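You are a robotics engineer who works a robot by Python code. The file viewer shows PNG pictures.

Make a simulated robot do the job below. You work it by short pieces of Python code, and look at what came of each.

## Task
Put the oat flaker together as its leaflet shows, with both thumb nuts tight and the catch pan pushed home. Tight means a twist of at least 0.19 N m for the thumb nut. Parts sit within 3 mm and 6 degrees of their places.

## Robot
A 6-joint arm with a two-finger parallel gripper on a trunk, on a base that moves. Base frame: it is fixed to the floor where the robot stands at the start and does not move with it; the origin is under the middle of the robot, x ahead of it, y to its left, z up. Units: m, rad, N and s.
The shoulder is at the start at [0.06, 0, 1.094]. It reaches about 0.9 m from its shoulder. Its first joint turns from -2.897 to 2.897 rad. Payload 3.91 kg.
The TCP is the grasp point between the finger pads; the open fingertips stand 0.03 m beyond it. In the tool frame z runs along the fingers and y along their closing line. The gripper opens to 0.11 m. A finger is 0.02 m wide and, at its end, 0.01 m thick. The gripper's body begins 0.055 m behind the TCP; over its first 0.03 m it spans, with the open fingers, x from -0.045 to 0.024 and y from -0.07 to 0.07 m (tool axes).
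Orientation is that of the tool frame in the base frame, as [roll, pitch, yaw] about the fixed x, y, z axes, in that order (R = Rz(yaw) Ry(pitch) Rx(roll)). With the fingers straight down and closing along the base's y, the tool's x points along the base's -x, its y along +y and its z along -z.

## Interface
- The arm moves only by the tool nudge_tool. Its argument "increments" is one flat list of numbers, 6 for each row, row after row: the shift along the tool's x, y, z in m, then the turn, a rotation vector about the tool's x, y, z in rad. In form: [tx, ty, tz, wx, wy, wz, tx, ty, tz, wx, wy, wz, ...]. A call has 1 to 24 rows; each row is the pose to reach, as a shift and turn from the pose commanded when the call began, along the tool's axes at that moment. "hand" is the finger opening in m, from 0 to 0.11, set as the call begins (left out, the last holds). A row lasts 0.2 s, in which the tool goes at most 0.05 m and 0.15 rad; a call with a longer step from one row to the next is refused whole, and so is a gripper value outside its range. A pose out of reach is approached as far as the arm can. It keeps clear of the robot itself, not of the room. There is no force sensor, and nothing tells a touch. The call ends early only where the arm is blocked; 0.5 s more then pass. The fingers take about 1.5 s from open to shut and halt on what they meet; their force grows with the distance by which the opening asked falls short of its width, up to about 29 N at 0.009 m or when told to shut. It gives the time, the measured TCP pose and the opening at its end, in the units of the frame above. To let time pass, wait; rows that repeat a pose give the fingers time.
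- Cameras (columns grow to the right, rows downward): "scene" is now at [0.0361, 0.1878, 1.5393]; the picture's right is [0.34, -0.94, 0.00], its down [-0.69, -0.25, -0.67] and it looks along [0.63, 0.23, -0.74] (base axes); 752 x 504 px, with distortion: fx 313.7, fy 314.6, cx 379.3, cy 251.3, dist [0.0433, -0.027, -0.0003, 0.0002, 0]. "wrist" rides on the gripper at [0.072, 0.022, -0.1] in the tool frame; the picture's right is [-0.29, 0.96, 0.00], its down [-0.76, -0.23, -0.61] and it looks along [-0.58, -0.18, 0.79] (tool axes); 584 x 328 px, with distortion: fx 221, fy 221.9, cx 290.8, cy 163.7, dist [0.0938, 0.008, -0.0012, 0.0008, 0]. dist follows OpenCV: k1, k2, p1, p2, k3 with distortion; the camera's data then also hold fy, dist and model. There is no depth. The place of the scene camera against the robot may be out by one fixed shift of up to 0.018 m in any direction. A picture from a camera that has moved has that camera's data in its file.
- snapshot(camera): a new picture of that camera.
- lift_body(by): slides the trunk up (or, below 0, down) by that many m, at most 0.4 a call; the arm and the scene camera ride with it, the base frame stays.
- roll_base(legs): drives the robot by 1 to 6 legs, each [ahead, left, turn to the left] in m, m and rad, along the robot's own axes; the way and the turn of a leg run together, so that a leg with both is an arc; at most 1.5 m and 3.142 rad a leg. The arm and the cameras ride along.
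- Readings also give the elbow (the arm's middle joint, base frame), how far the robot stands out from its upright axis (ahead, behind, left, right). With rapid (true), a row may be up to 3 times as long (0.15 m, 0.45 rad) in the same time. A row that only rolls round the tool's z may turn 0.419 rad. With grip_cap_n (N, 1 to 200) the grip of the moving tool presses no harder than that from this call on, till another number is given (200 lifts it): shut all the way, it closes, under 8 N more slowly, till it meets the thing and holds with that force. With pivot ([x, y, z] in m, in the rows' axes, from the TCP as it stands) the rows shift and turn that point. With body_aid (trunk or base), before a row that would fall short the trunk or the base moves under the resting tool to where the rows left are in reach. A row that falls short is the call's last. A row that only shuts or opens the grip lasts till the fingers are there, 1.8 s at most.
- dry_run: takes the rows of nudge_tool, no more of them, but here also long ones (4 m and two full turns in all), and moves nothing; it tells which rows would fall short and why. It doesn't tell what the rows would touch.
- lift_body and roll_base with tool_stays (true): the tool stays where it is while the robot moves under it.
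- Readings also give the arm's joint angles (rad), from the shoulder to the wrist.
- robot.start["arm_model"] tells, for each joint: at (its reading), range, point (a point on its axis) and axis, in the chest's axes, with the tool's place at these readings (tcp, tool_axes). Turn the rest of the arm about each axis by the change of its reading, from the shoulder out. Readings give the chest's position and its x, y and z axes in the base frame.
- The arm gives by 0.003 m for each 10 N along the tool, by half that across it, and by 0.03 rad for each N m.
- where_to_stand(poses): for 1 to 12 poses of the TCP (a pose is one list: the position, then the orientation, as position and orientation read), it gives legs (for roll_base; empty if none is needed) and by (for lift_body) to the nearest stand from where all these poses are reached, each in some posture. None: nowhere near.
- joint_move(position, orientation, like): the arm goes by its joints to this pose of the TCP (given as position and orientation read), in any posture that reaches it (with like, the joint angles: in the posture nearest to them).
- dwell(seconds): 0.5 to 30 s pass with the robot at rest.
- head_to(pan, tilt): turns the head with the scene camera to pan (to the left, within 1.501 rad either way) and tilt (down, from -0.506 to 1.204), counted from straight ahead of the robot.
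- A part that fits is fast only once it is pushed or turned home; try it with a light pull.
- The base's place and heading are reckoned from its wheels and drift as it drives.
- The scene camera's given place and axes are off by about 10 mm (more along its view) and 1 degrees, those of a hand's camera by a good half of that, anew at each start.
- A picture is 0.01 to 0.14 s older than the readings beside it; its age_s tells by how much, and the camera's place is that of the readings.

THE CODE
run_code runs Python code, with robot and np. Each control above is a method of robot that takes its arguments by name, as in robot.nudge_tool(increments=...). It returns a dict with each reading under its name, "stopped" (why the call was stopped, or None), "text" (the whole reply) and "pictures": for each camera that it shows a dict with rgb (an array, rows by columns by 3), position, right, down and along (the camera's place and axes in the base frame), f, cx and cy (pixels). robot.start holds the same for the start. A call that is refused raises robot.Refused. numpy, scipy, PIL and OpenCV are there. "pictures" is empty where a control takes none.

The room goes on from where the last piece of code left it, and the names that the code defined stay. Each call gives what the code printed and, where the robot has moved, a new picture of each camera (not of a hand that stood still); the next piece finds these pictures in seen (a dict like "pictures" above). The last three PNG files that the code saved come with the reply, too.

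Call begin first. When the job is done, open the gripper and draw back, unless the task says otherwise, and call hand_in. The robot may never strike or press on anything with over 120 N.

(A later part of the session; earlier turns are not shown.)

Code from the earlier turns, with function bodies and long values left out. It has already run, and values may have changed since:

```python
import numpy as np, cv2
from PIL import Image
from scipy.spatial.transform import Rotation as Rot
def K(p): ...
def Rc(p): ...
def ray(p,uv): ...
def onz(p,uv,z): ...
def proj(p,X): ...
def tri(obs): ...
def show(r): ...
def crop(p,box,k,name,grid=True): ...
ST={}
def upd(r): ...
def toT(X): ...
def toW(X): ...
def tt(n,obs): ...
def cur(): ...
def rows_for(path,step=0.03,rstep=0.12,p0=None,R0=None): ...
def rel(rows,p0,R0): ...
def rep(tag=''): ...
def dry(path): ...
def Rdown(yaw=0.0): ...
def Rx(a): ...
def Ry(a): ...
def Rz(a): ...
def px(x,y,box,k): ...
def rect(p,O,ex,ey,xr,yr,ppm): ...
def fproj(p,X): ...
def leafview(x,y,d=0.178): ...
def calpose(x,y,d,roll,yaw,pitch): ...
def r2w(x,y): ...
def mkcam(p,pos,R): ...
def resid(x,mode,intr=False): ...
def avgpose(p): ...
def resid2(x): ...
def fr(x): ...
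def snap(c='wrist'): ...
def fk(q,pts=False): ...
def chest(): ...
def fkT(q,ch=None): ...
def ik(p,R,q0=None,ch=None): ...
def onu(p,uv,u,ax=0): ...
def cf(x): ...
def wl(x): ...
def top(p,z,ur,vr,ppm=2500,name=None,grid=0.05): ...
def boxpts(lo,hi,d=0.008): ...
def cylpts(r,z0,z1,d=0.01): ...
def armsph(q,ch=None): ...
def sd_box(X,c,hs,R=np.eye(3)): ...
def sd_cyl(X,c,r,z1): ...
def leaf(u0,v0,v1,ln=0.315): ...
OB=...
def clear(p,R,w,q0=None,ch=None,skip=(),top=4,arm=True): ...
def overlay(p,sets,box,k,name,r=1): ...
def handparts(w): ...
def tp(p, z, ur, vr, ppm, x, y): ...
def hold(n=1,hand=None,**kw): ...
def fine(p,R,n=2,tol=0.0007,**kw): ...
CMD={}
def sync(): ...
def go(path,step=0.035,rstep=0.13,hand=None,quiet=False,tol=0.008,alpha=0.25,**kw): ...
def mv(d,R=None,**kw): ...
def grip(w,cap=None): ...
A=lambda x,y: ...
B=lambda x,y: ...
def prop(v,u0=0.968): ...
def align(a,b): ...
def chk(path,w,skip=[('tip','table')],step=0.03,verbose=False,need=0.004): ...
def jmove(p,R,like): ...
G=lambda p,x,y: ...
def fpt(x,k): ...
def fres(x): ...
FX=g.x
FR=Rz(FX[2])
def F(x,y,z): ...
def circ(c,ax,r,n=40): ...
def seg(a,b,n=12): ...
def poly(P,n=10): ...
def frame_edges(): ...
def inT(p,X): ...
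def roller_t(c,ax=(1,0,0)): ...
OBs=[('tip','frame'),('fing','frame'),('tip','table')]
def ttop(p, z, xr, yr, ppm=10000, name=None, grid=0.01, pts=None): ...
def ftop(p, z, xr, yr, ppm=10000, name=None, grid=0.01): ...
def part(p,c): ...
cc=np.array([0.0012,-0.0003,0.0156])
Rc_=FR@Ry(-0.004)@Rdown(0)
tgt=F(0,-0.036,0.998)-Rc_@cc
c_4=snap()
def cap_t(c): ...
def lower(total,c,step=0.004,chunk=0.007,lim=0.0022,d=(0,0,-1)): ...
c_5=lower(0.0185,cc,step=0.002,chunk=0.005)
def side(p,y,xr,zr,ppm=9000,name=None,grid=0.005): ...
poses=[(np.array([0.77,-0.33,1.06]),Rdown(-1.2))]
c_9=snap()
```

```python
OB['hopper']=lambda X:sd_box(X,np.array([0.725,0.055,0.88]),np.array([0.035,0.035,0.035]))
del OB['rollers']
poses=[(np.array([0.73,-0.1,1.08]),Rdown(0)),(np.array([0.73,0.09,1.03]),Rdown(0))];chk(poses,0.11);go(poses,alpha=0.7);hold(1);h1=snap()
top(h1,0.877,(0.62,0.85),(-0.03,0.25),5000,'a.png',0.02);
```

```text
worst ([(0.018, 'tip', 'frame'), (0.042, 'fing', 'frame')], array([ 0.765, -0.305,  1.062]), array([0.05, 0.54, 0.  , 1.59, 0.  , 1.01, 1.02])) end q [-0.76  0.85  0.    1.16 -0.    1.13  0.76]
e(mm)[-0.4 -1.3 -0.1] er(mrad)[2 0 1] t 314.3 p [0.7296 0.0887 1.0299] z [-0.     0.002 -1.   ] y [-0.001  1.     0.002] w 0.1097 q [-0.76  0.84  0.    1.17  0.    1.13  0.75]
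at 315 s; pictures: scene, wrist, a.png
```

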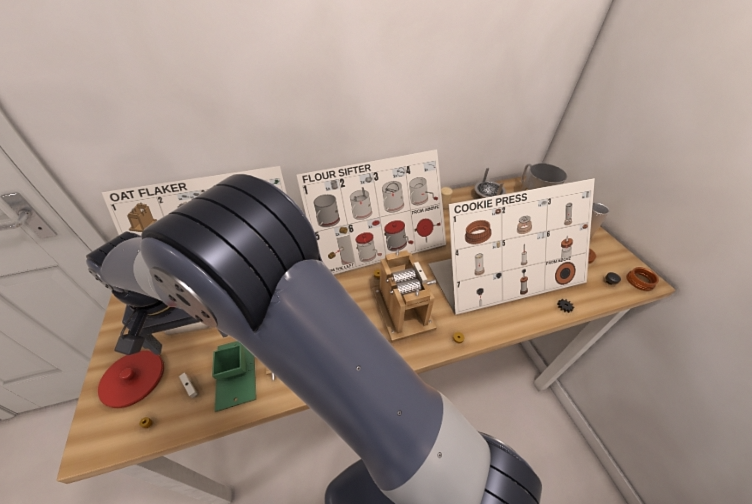

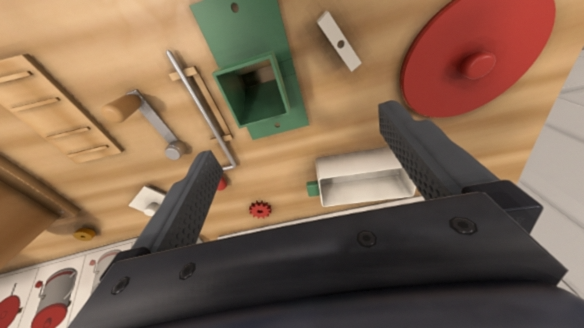

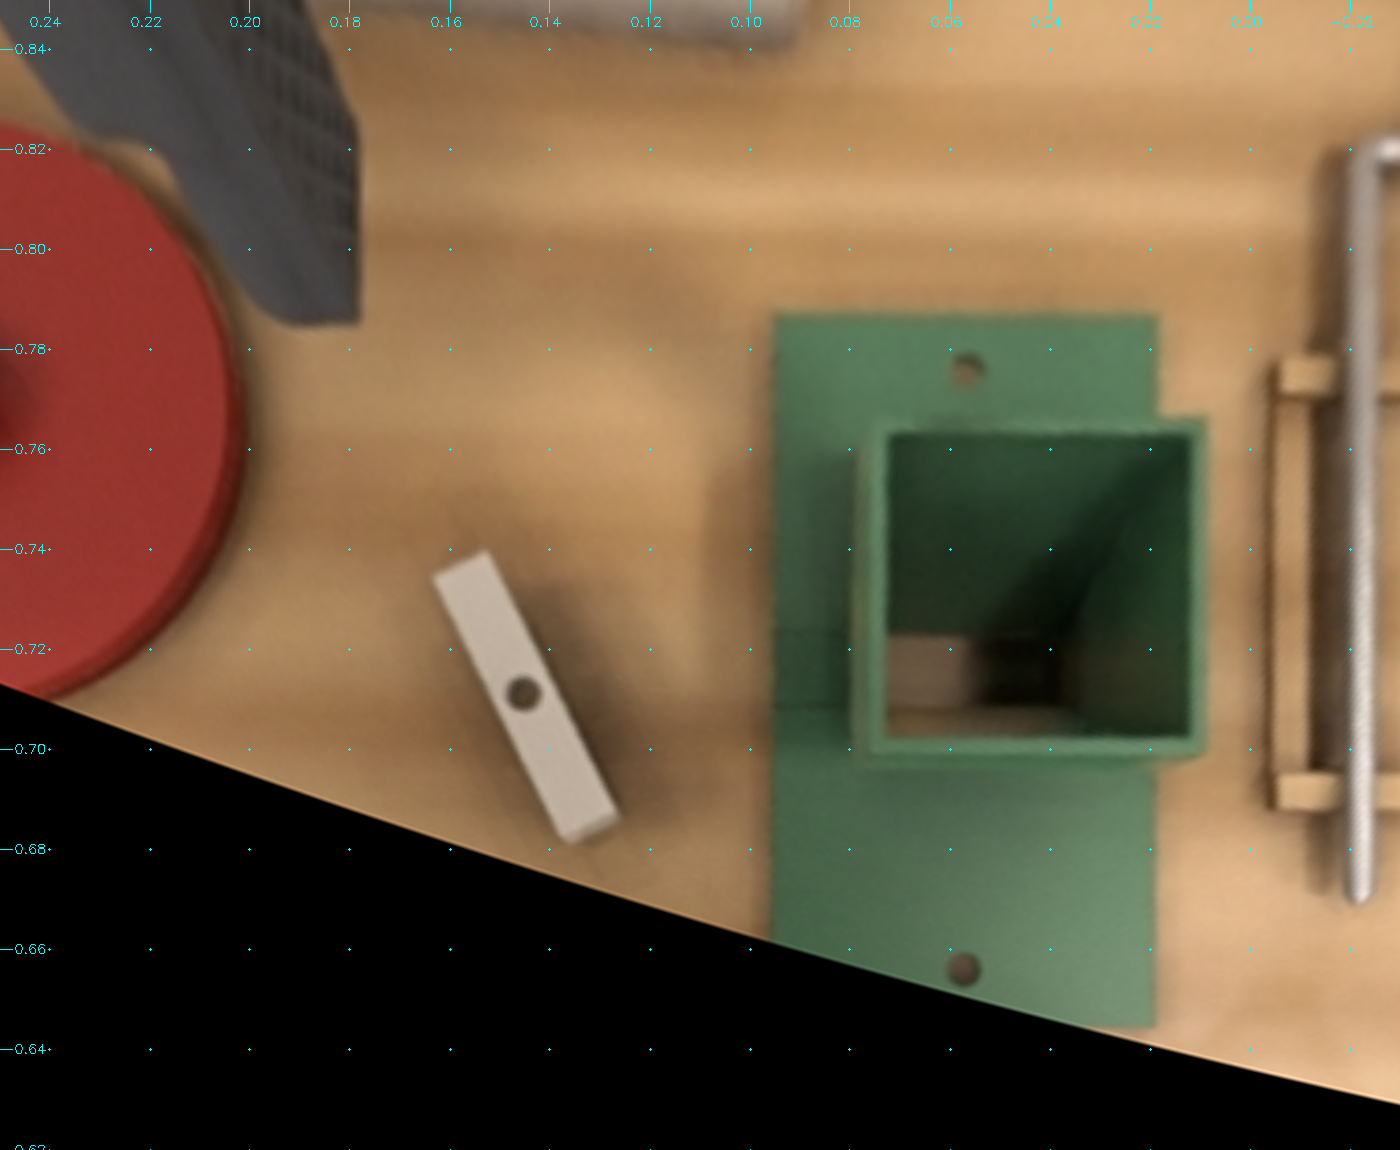

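```python
R2=Rdown(np.radians(28))
poses=[(np.array([0.711,0.1453,0.97]),R2),(np.array([0.711,0.1453,0.915]),R2)];chk(poses+[(np.array([0.711,0.1453,0.894]),R2)],0.035)
go(poses,hand=0.035,alpha=0.7,step=0.025);hold(2);c_1=snap()
ttop(c_1,c_1['tp'][2]-0.877,(-0.04,0.04),(-0.025,0.025),11000,'a.png',0.005);
```

```text
worst ([(0.021, 'fing', 'hopper'), (0.026, 'tip', 'hopper')], array([0.711, 0.145, 0.915]), array([-0.85,  1.09,  0.  ,  1.08,  0.  ,  0.97,  0.36])) end q [-0.85  1.13  0.    1.07  0.    0.94  0.36]
e(mm)[ 1.4 -0.6 -0.4] er(mrad)[-7  0  2] t 316.7 p [0.7124 0.1447 0.9146] z [ 0.    -0.007 -1.   ] y [-0.471  0.882 -0.007] w 0.0406 q [-0.85  1.1   0.    1.07 -0.    0.98  0.36]
at 317 s; pictures: scene, wrist, a.png
```

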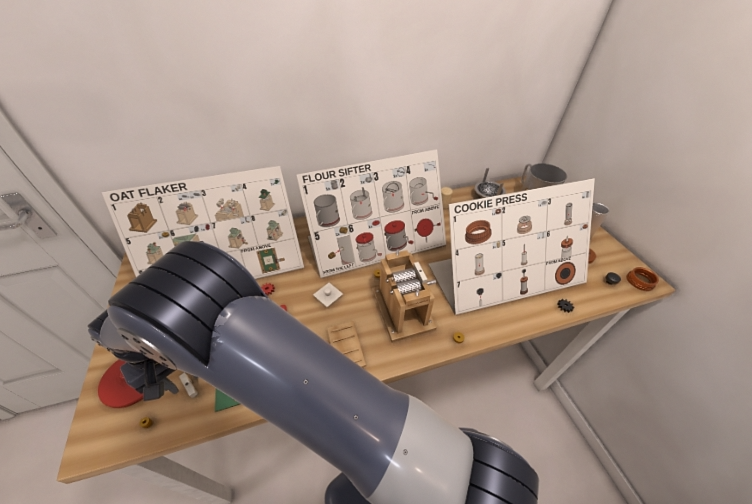

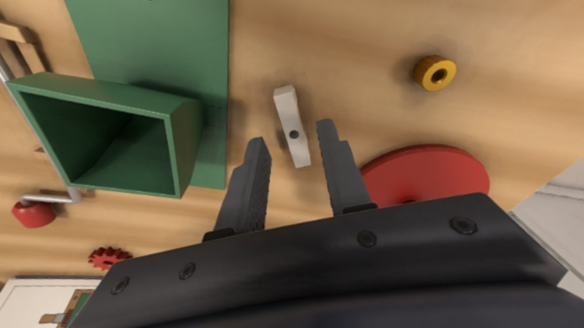

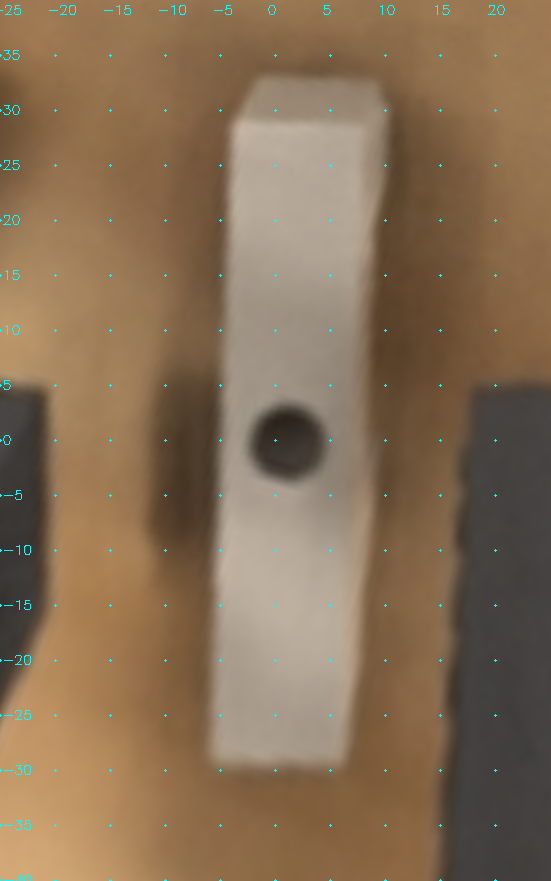

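```python
def tmv(d,rv=(0,0,0),**kw): return mv(CMD['R']@np.array(d,float),R=CMD['R']@Rot.from_rotvec(rv).as_matrix(),**kw)
tmv([0,0.0011,0.0212],rv=(0,0,0.033),step=0.006);grip(0.0,cap=20);c_2=snap()
mv([0,0,0.03],step=0.008);c_3=snap();print(c_2['tp'],c_2['tR'][:,2])
zc=c_2['tp'][2]-0.877;print(zc)
Image.fromarray(np.hstack([ttop(k,zc,(-0.04,0.04),(-0.025,0.025),11000,None,0.005) for k in(c_2,c_3)])).save('a.png')
```

```text
e(mm)[-1.6  1.9  0.5] er(mrad)[2 2 1] t 318.5 p [0.7098 0.1477 0.894 ] z [-0.002 -0.003 -1.   ] y [-0.442  0.897 -0.002] w 0.0347 q [-0.85  1.14  0.    1.06 -0.    0.94  0.4 ] 
grip 0.0116 None
e(mm)[0.4 1.7 1.5] er(mrad)[4 3 1] t 321.7 p [0.7118 0.1474 0.925 ] z [-0.003 -0.001 -1.   ] y [-0.442  0.897  0.001] w 0.0116 q [-0.85  1.08  0.    1.07  0.    0.99  0.39] 
[0.7106 0.1462 0.895 ] [-0.0016 -0.0008 -1.    ]
0.018033856935024573
at 322 s; pictures: scene, wrist, a.png
```

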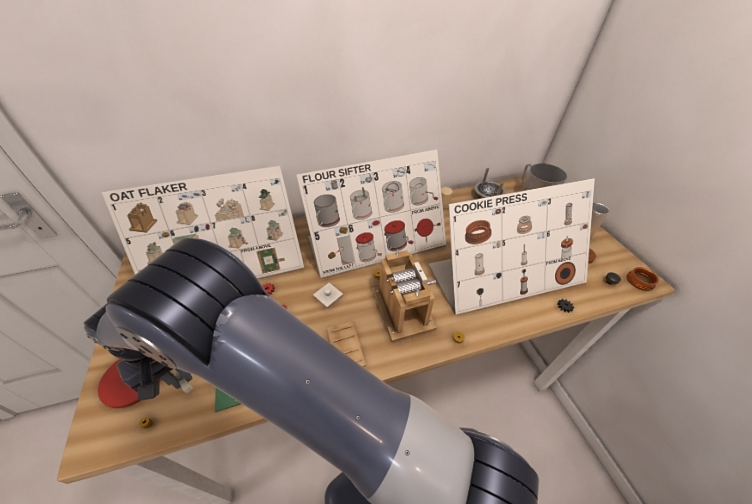

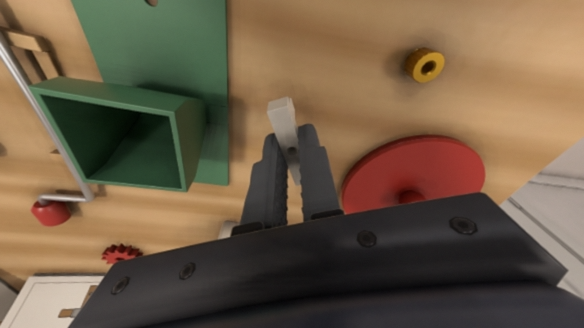

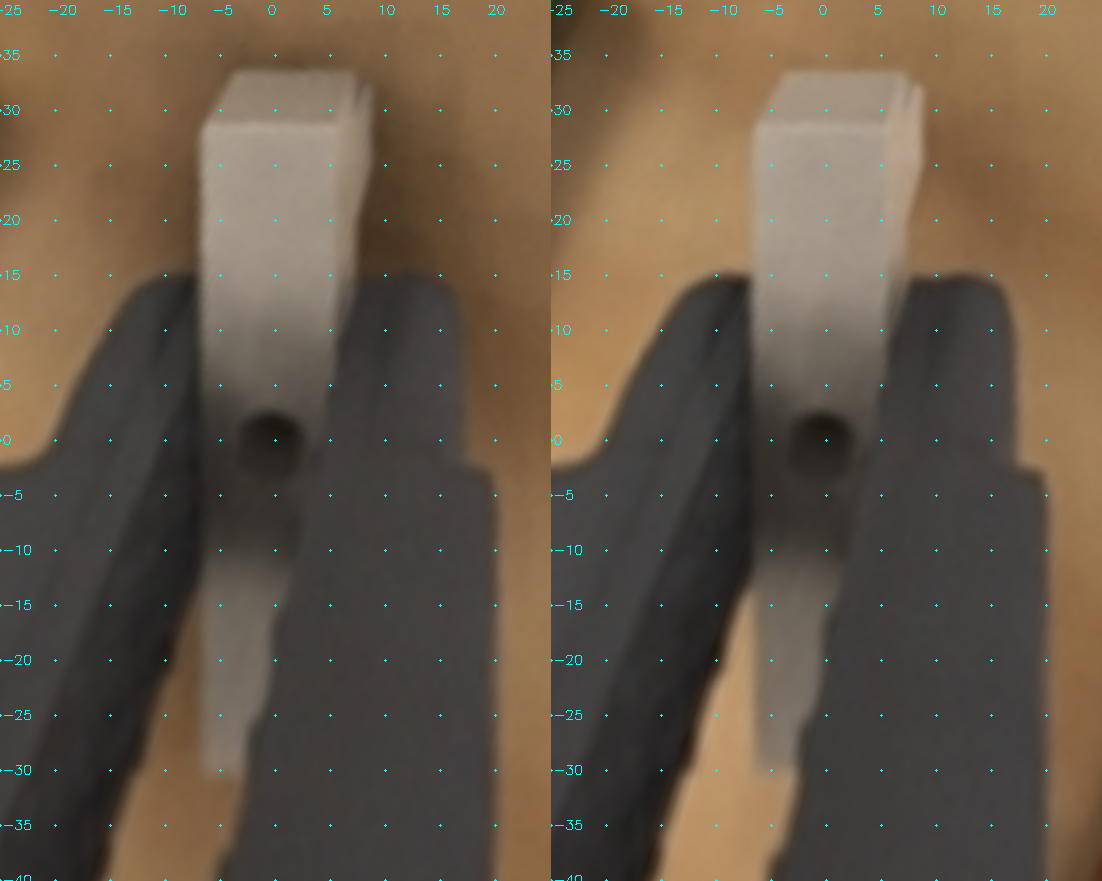

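```python
cc=np.array([-0.0004,-0.0003,0.0172]);Rc_=FR@Rdown(0)
tgt=F(0,0.036,0.999)-Rc_@cc
poses=[(np.array([0.715,0.12,1.06]),R2),(np.array([0.76,-0.2,1.09]),Rc_),(tgt+[0,0,0.06],Rc_),(tgt+[0,0,0.02],Rc_)]
chk(poses,0.012,skip=OBs);go(poses,alpha=0.7);mv([0,0,-0.002],step=0.002);c_4=snap();print(part(c_4,cc),FR.T@c_4['tR'][:,0])
ftop(c_4,FX[3],(-0.07,0.03),(-0.06,0.06),9000,'b.png',0.006);
```

```text
worst ([(0.032, 'tip', 'hopper'), (0.041, 'fing', 'hopper')], array([0.712, 0.141, 0.951]), array([-0.84,  1.03,  0.  ,  1.09, -0.  ,  1.03,  0.38])) end q [ 0.14  0.6   0.    1.59  0.    0.96 -0.14]
e(mm)[-0.2 -0.  -1.3] er(mrad)[ 7 -1  2] t 326.6 p [ 0.7673 -0.3436  1.0349] z [ 0.001  0.007 -1.   ] y [0.002 1.    0.007] w 0.0116 q [ 0.14  0.6   0.    1.59  0.01  0.95 -0.14] 
e(mm)[-0.1  0.8  0.2] er(mrad)[ 2 -1  1] t 327.2 p [ 0.7673 -0.3428  1.0335] z [ 0.002  0.007 -1.   ] y [0.002 1.    0.007] w 0.0116 q [ 0.14  0.6   0.    1.6   0.01  0.94 -0.14] 
[-0.0006  0.0371  1.0161] [-1.     -0.0015 -0.002 ]
at 327 s; pictures: scene, wrist, b.png
```

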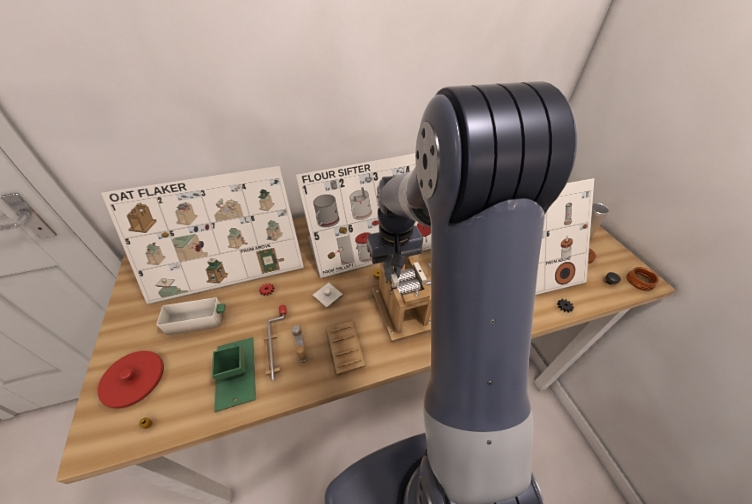

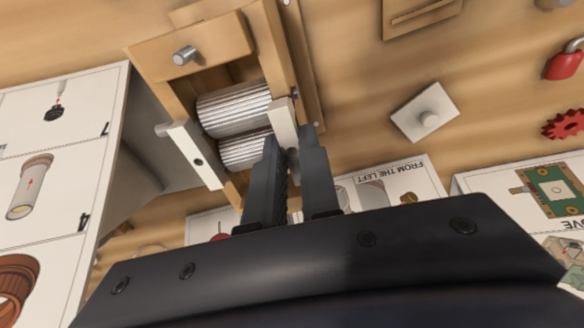

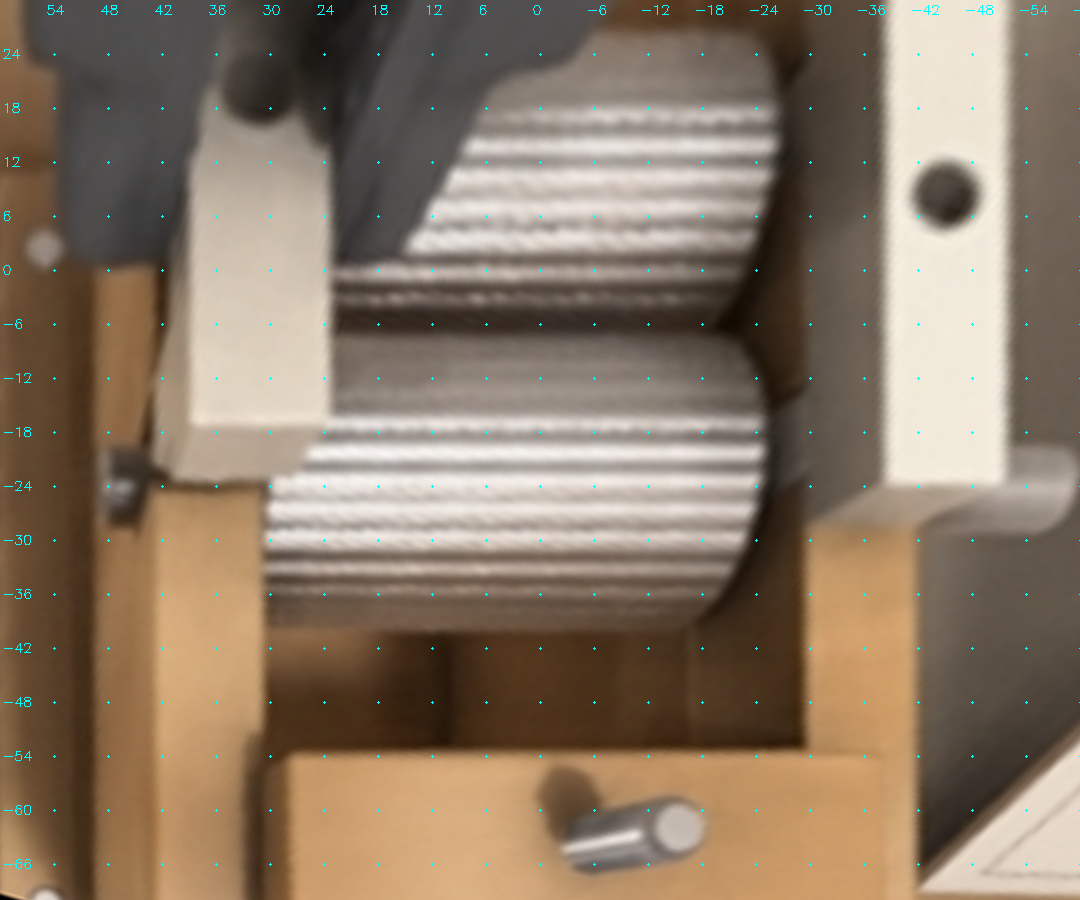

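```python
mv([0.0003,-0.0005,-0.002],step=0.003)
c_5=lower(0.018,cc,step=0.002,chunk=0.005,lim=0.003)
overlay(c_5,[inT(c_5,cap_t(cc)),frame_edges()],(140,20,360,200),5,'a.png');
```

```text
e(mm)[ 0.4 -0.1 -1.2] er(mrad)[ 2 -1  1] t 327.8 p [ 0.768  -0.3442  1.0301] z [ 0.002  0.007 -1.   ] y [0.002 1.    0.007] w 0.0116 q [ 0.14  0.61  0.    1.6   0.01  0.94 -0.14] 
done 5.0 part [  -0.2   36.2 1011. ] lag [-0.5  0.6  1.9] er [ 2. -1.  1.]
done 10.0 part [   1.5   35.9 1008.9] lag [1.2 0.3 4.8] er [ 1. -3. -0.]
held up
at 329 s; pictures: scene, wrist, a.png
```

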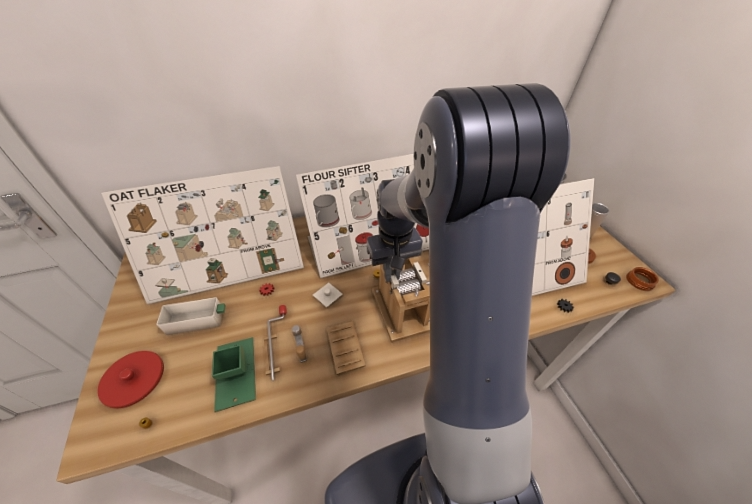

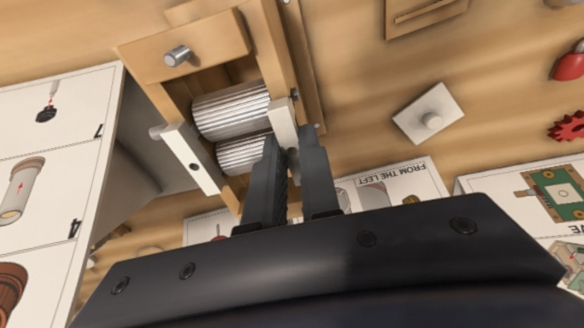

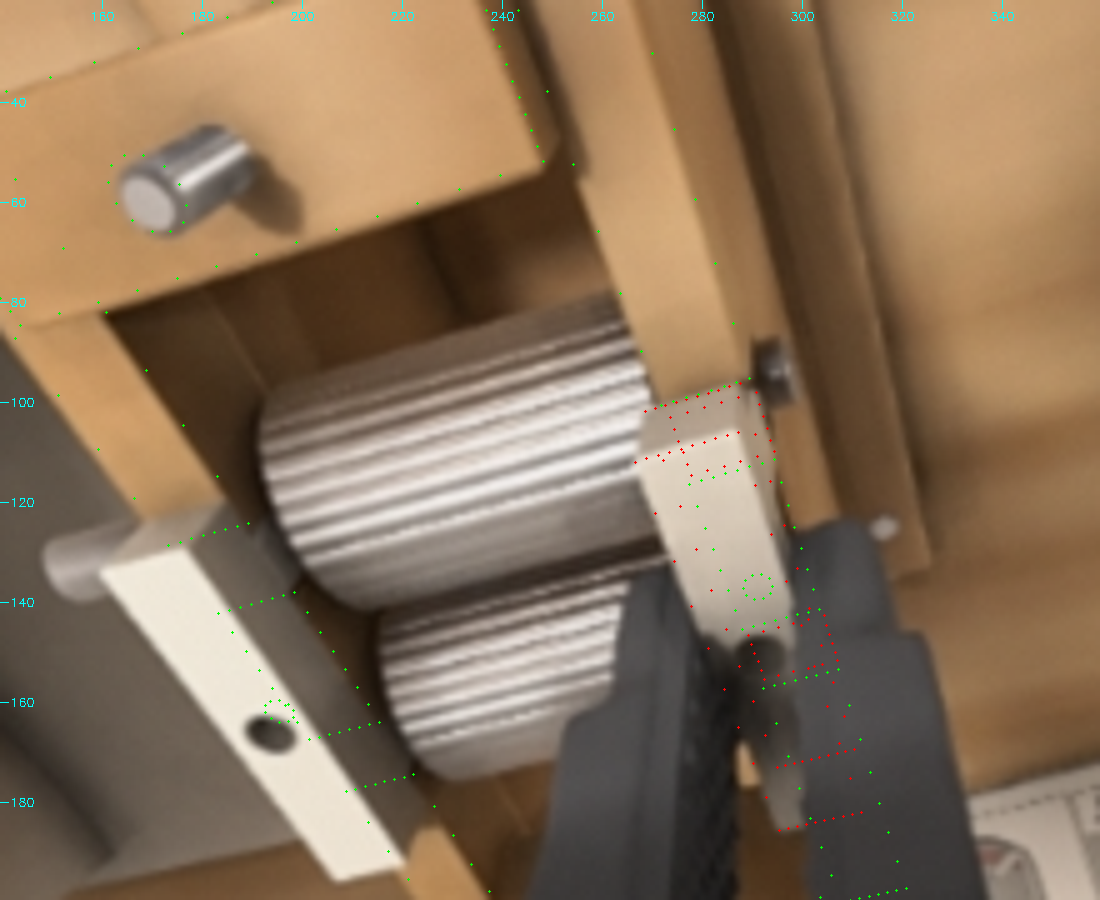

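```python
mv([0,0,0.0055],step=0.002);c_6=snap();print(part(c_6,cc),part(c_5,cc))
Image.fromarray(np.hstack([ftop(k,0.999,(-0.08,0.04),(-0.05,0.05),8000,None,0.005) for k in(c_5,c_6)])).save('a.png')
Image.fromarray(np.hstack([ttop(k,0.0172,(-0.04,0.04),(-0.025,0.025),11000,None,0.005) for k in(c_4,c_5,c_6)])).save('b.png')
```

```text
e(mm)[ 1.   0.2 -1. ] er(mrad)[ 3 -4 -1] t 330.2 p [ 0.7687 -0.344   1.0258] z [ 0.005  0.008 -1.   ] y [0.004 1.    0.008] w 0.0116 q [ 0.14  0.61  0.    1.6   0.01  0.92 -0.14] 
[0.0016 0.0357 1.0086] [0.0015 0.0359 1.0089]
at 330 s; pictures: scene, wrist, a.png, b.png
```

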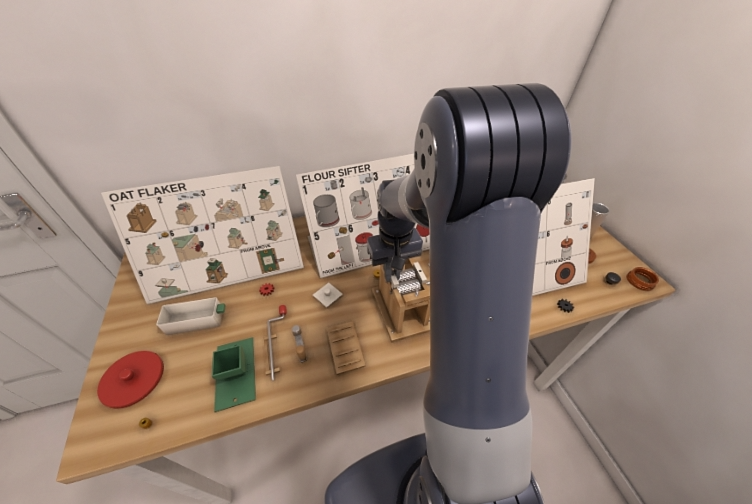

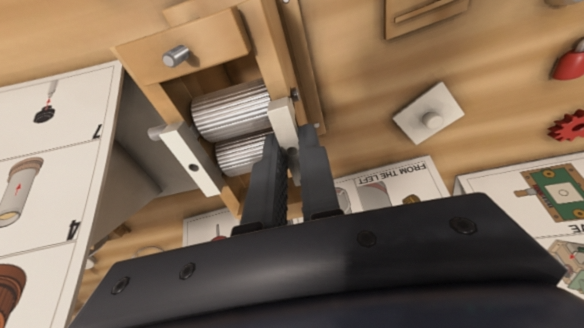

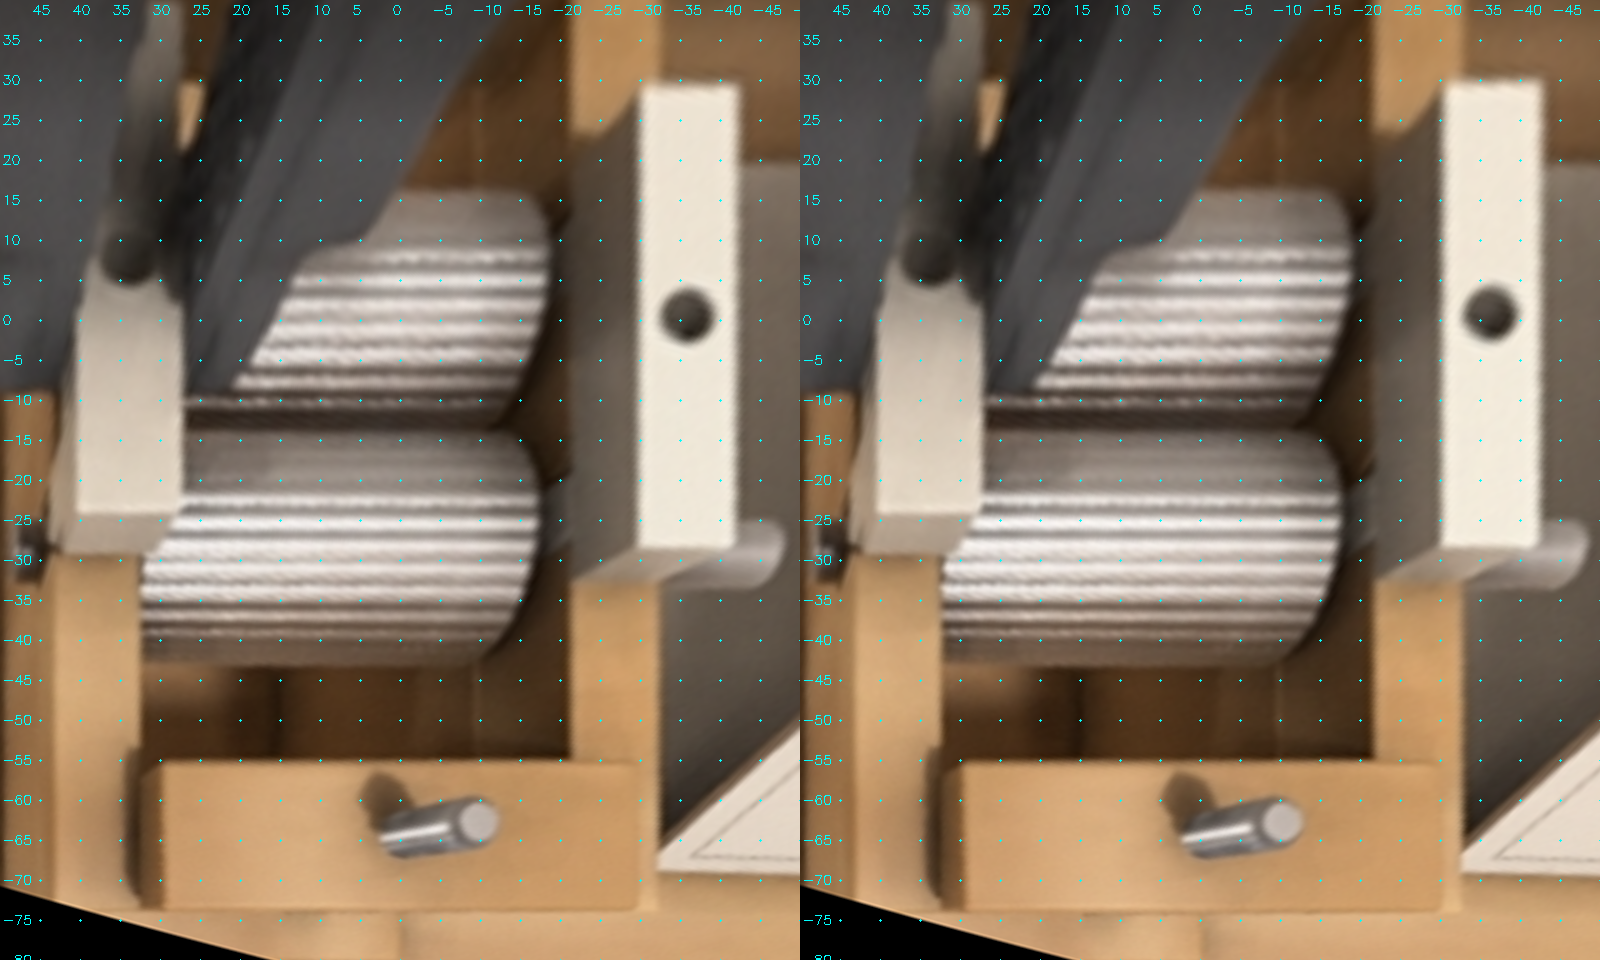

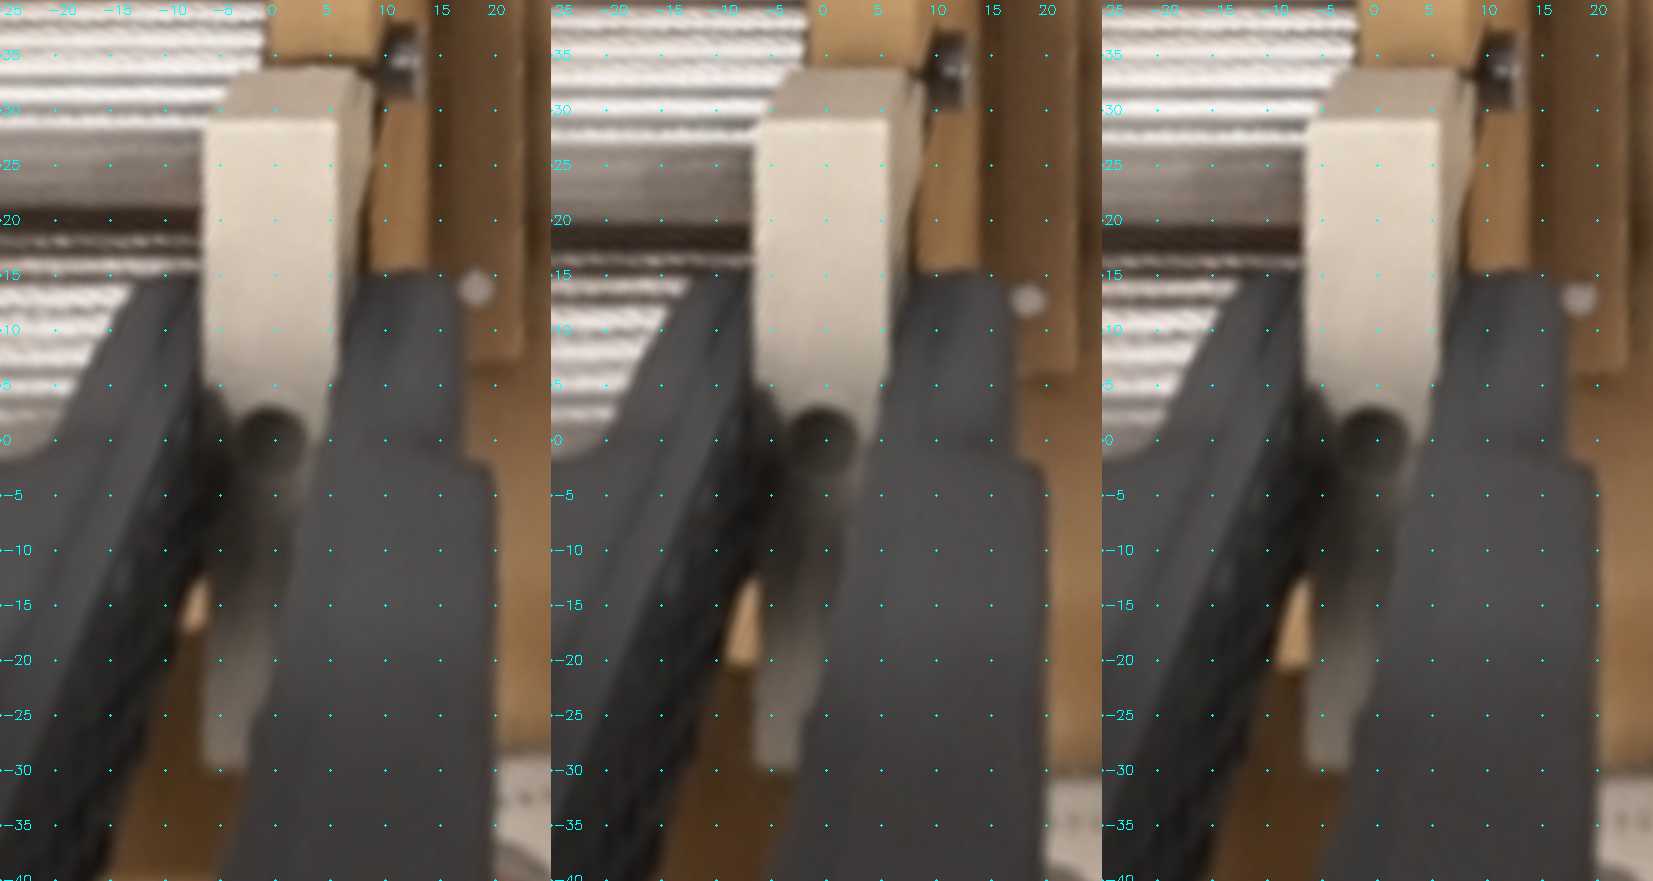

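```python
cc=np.array([0.0008,-0.0001,0.0153])
mv([0.0014,0,0.001],step=0.002)
c_5=lower(0.013,cc,step=0.0015,chunk=0.003,lim=0.003)
ftop(c_5,0.999,(-0.08,0.04),(-0.05,0.05),8000,'a.png',0.005);
```

```text
e(mm)[-2.2  0.8 -1.1] er(mrad)[3 2 0] t 330.7 p [ 0.7669 -0.3434  1.0267] z [-0.001  0.008 -1.   ] y [0.003 1.    0.008] w 0.0116 q [ 0.14  0.62  0.    1.6   0.01  0.93 -0.14] 
done 3.0 part [   1.4   36.1 1008.9] lag [ 1.   0.3 -0.6] er [ 1. -3. -2.]
done 6.0 part [   0.1   35.  1006.1] lag [-0.4 -0.8 -0.4] er [ 1. -2. -2.]
done 9.0 part [   0.1   35.9 1003.2] lag [-0.3  0.1 -0.3] er [ 1. -2. -2.]
done 12.0 part [  -0.7   36.9 1000.8] lag [-1.1  1.1  0.3] er [ 1. -2. -2.]
done 13.0 part [  -0.2   37.1 1000.3] lag [-0.6  1.3  0.8] er [-0. -1. -2.]
at 334 s; pictures: scene, wrist, a.png
```

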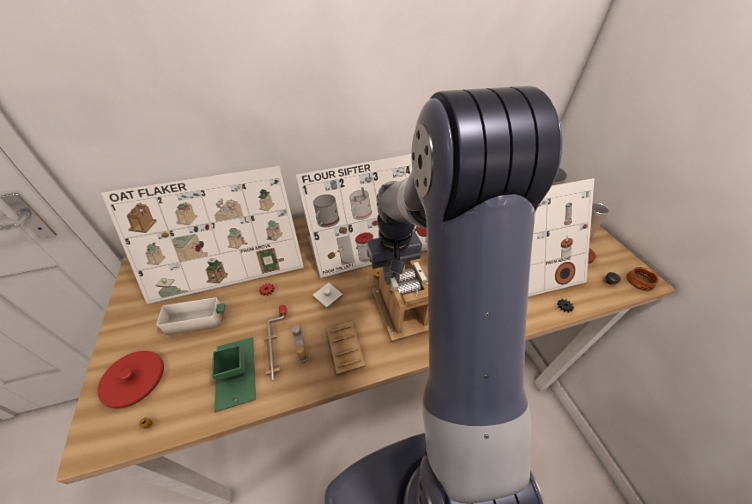

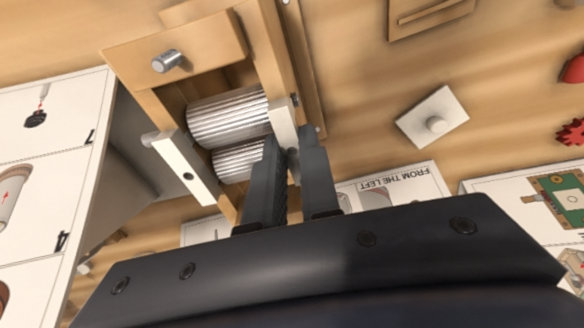

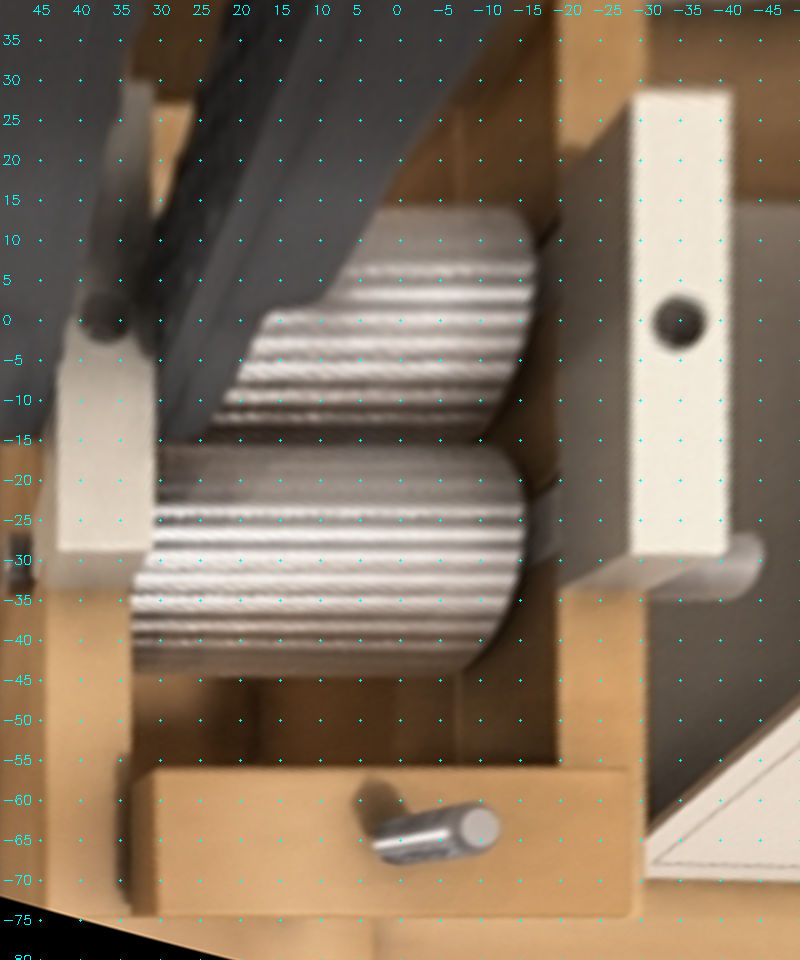

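```python
grip(0.03);mv([0,0,0.05],step=0.012)
poses=[(np.array([0.77,-0.42,1.06]),Rdown(1.3))];chk(poses,0.11);go(poses,hand=0.11,alpha=0.6);hold(4);c_9=snap()
Image.fromarray(np.vstack([side(c_9,0.03,(-0.08,0.08),(0.965,1.02),9000),side(c_9,-0.042,(-0.08,0.08),(0.945,1.02),9000)])).save('a.png')
```

```text
grip 0.03 None
e(mm)[-1.7  0.2 -1.4] er(mrad)[ 0 -1 -2] t 336.3 p [ 0.7673 -0.3439  1.0634] z [ 0.002  0.005 -1.   ] y [0.005 1.    0.005] w 0.03 q [ 0.14  0.55  0.    1.56  0.01  1.03 -0.14] 
worst ([(0.016, 'tip', 'frame'), (0.04, 'fing', 'frame')], array([ 0.77, -0.42,  1.06]), array([ 0.3 ,  0.6 ,  0.  ,  1.5 ,  0.  ,  1.05, -1.6 ])) end q [ 0.3   0.6   0.    1.5   0.    1.05 -1.6 ]
e(mm)[-1.2  0.7 -1.8] er(mrad)[ 2 -3  2] t 339.0 p [ 0.7688 -0.4193  1.0582] z [ 0.003  0.002 -1.   ] y [-0.964  0.266 -0.003] w 0.1101 q [ 0.3   0.6   0.    1.51  0.    1.04 -1.61]
at 340 s; pictures: scene, wrist, a.png
```

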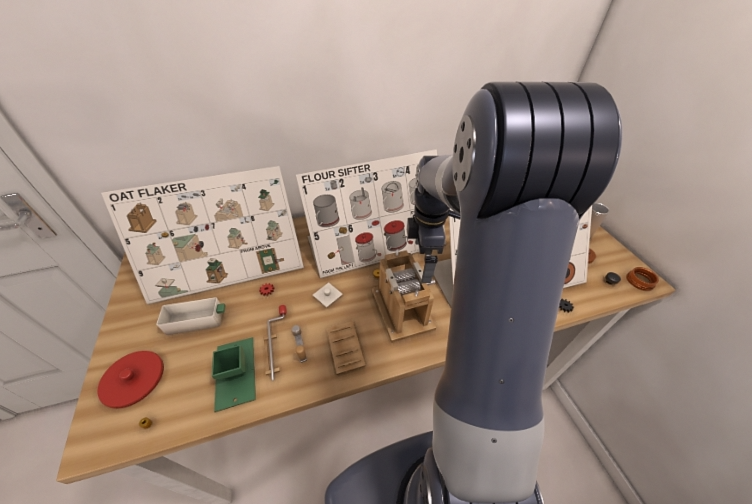

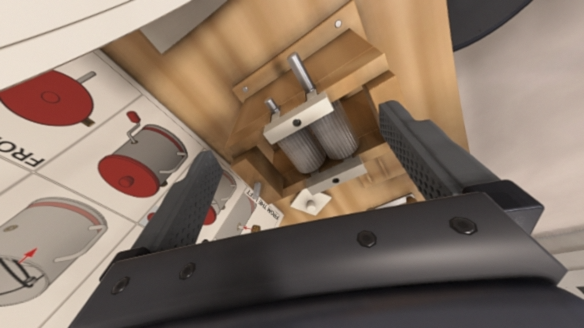

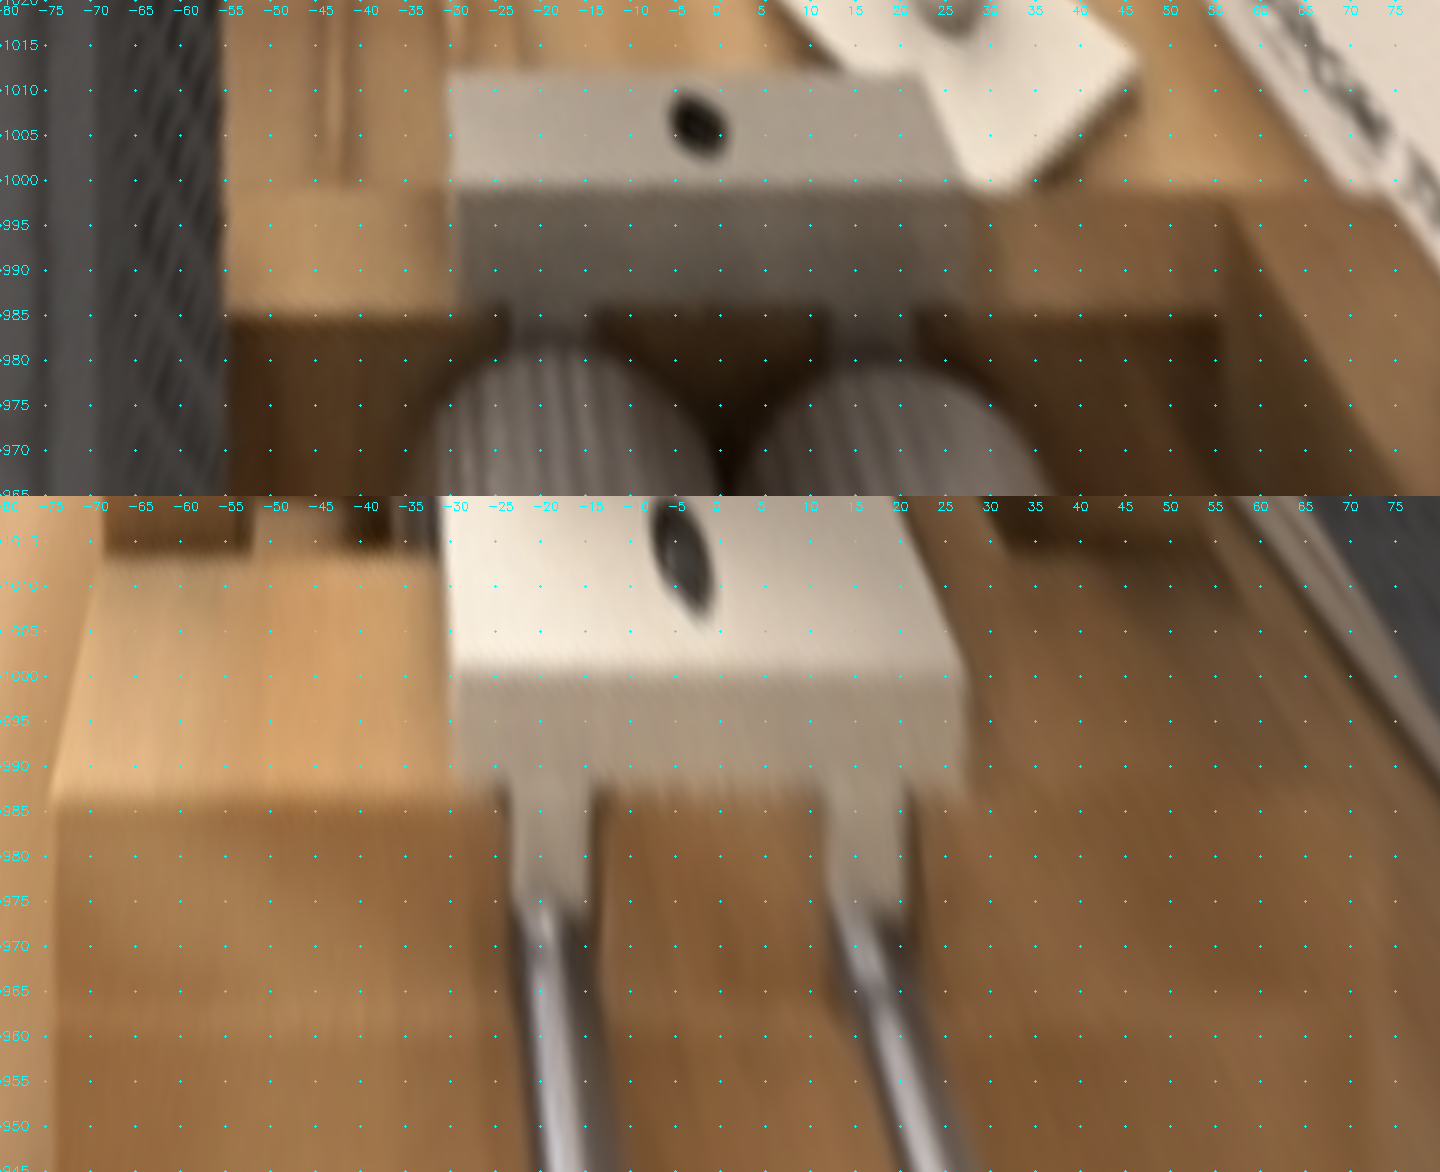

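```python
poses=[(np.array([0.76,-0.25,1.09]),Rdown(0.3)),(np.array([0.72,0.0,1.02]),Rdown(0.9))];chk(poses,0.08);go(poses,hand=0.08,alpha=0.7);h2=snap()
poses=[(np.array([0.7215,0.052,0.965]),Rdown(0))];chk(poses,0.08);go(poses,alpha=0.7);hold(1);h3=snap()
top(h3,0.912,(0.63,0.79),(-0.02,0.12),7000,'a.png',0.01);top(h3,0.854,(0.63,0.83),(-0.02,0.12),6000,'b.png',0.01)
crop(h2,(200,0,440,200),5,'c.png');
```

```text
worst ([(0.019, 'tip', 'frame'), (0.043, 'fing', 'frame')], array([ 0.768, -0.395,  1.063]), array([ 0.25,  0.58,  0.  ,  1.53,  0.  ,  1.04, -1.41])) end q [-0.63  0.72  0.    1.44 -0.    0.98 -0.26]
e(mm)[1.5 0.7 0.8] er(mrad)[-4  4 -5] t 344.5 p [0.7215 0.0007 1.0208] z [-0.004 -0.004 -1.   ] y [-0.78   0.626  0.001] w 0.0797 q [-0.63  0.72  0.    1.44 -0.    0.99 -0.26] 
worst ([(0.021, 'tip', 'hopper'), (0.045, 'fing', 'hopper')], array([0.722, 0.052, 0.965]), array([-0.71,  0.89,  0.  ,  1.33,  0.  ,  0.92,  0.71])) end q [-0.71  0.89  0.    1.33  0.    0.92  0.71]
e(mm)[ 1.2 -0.1 -1.7] er(mrad)[ 4 -1 -1] t 346.3 p [0.7227 0.0519 0.9633] z [ 0.001  0.004 -1.   ] y [0.001 1.    0.004] w 0.0797 q [-0.71  0.88  0.    1.34  0.    0.92  0.71]
at 347 s; pictures: scene, wrist, a.png, b.png, c.png
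```

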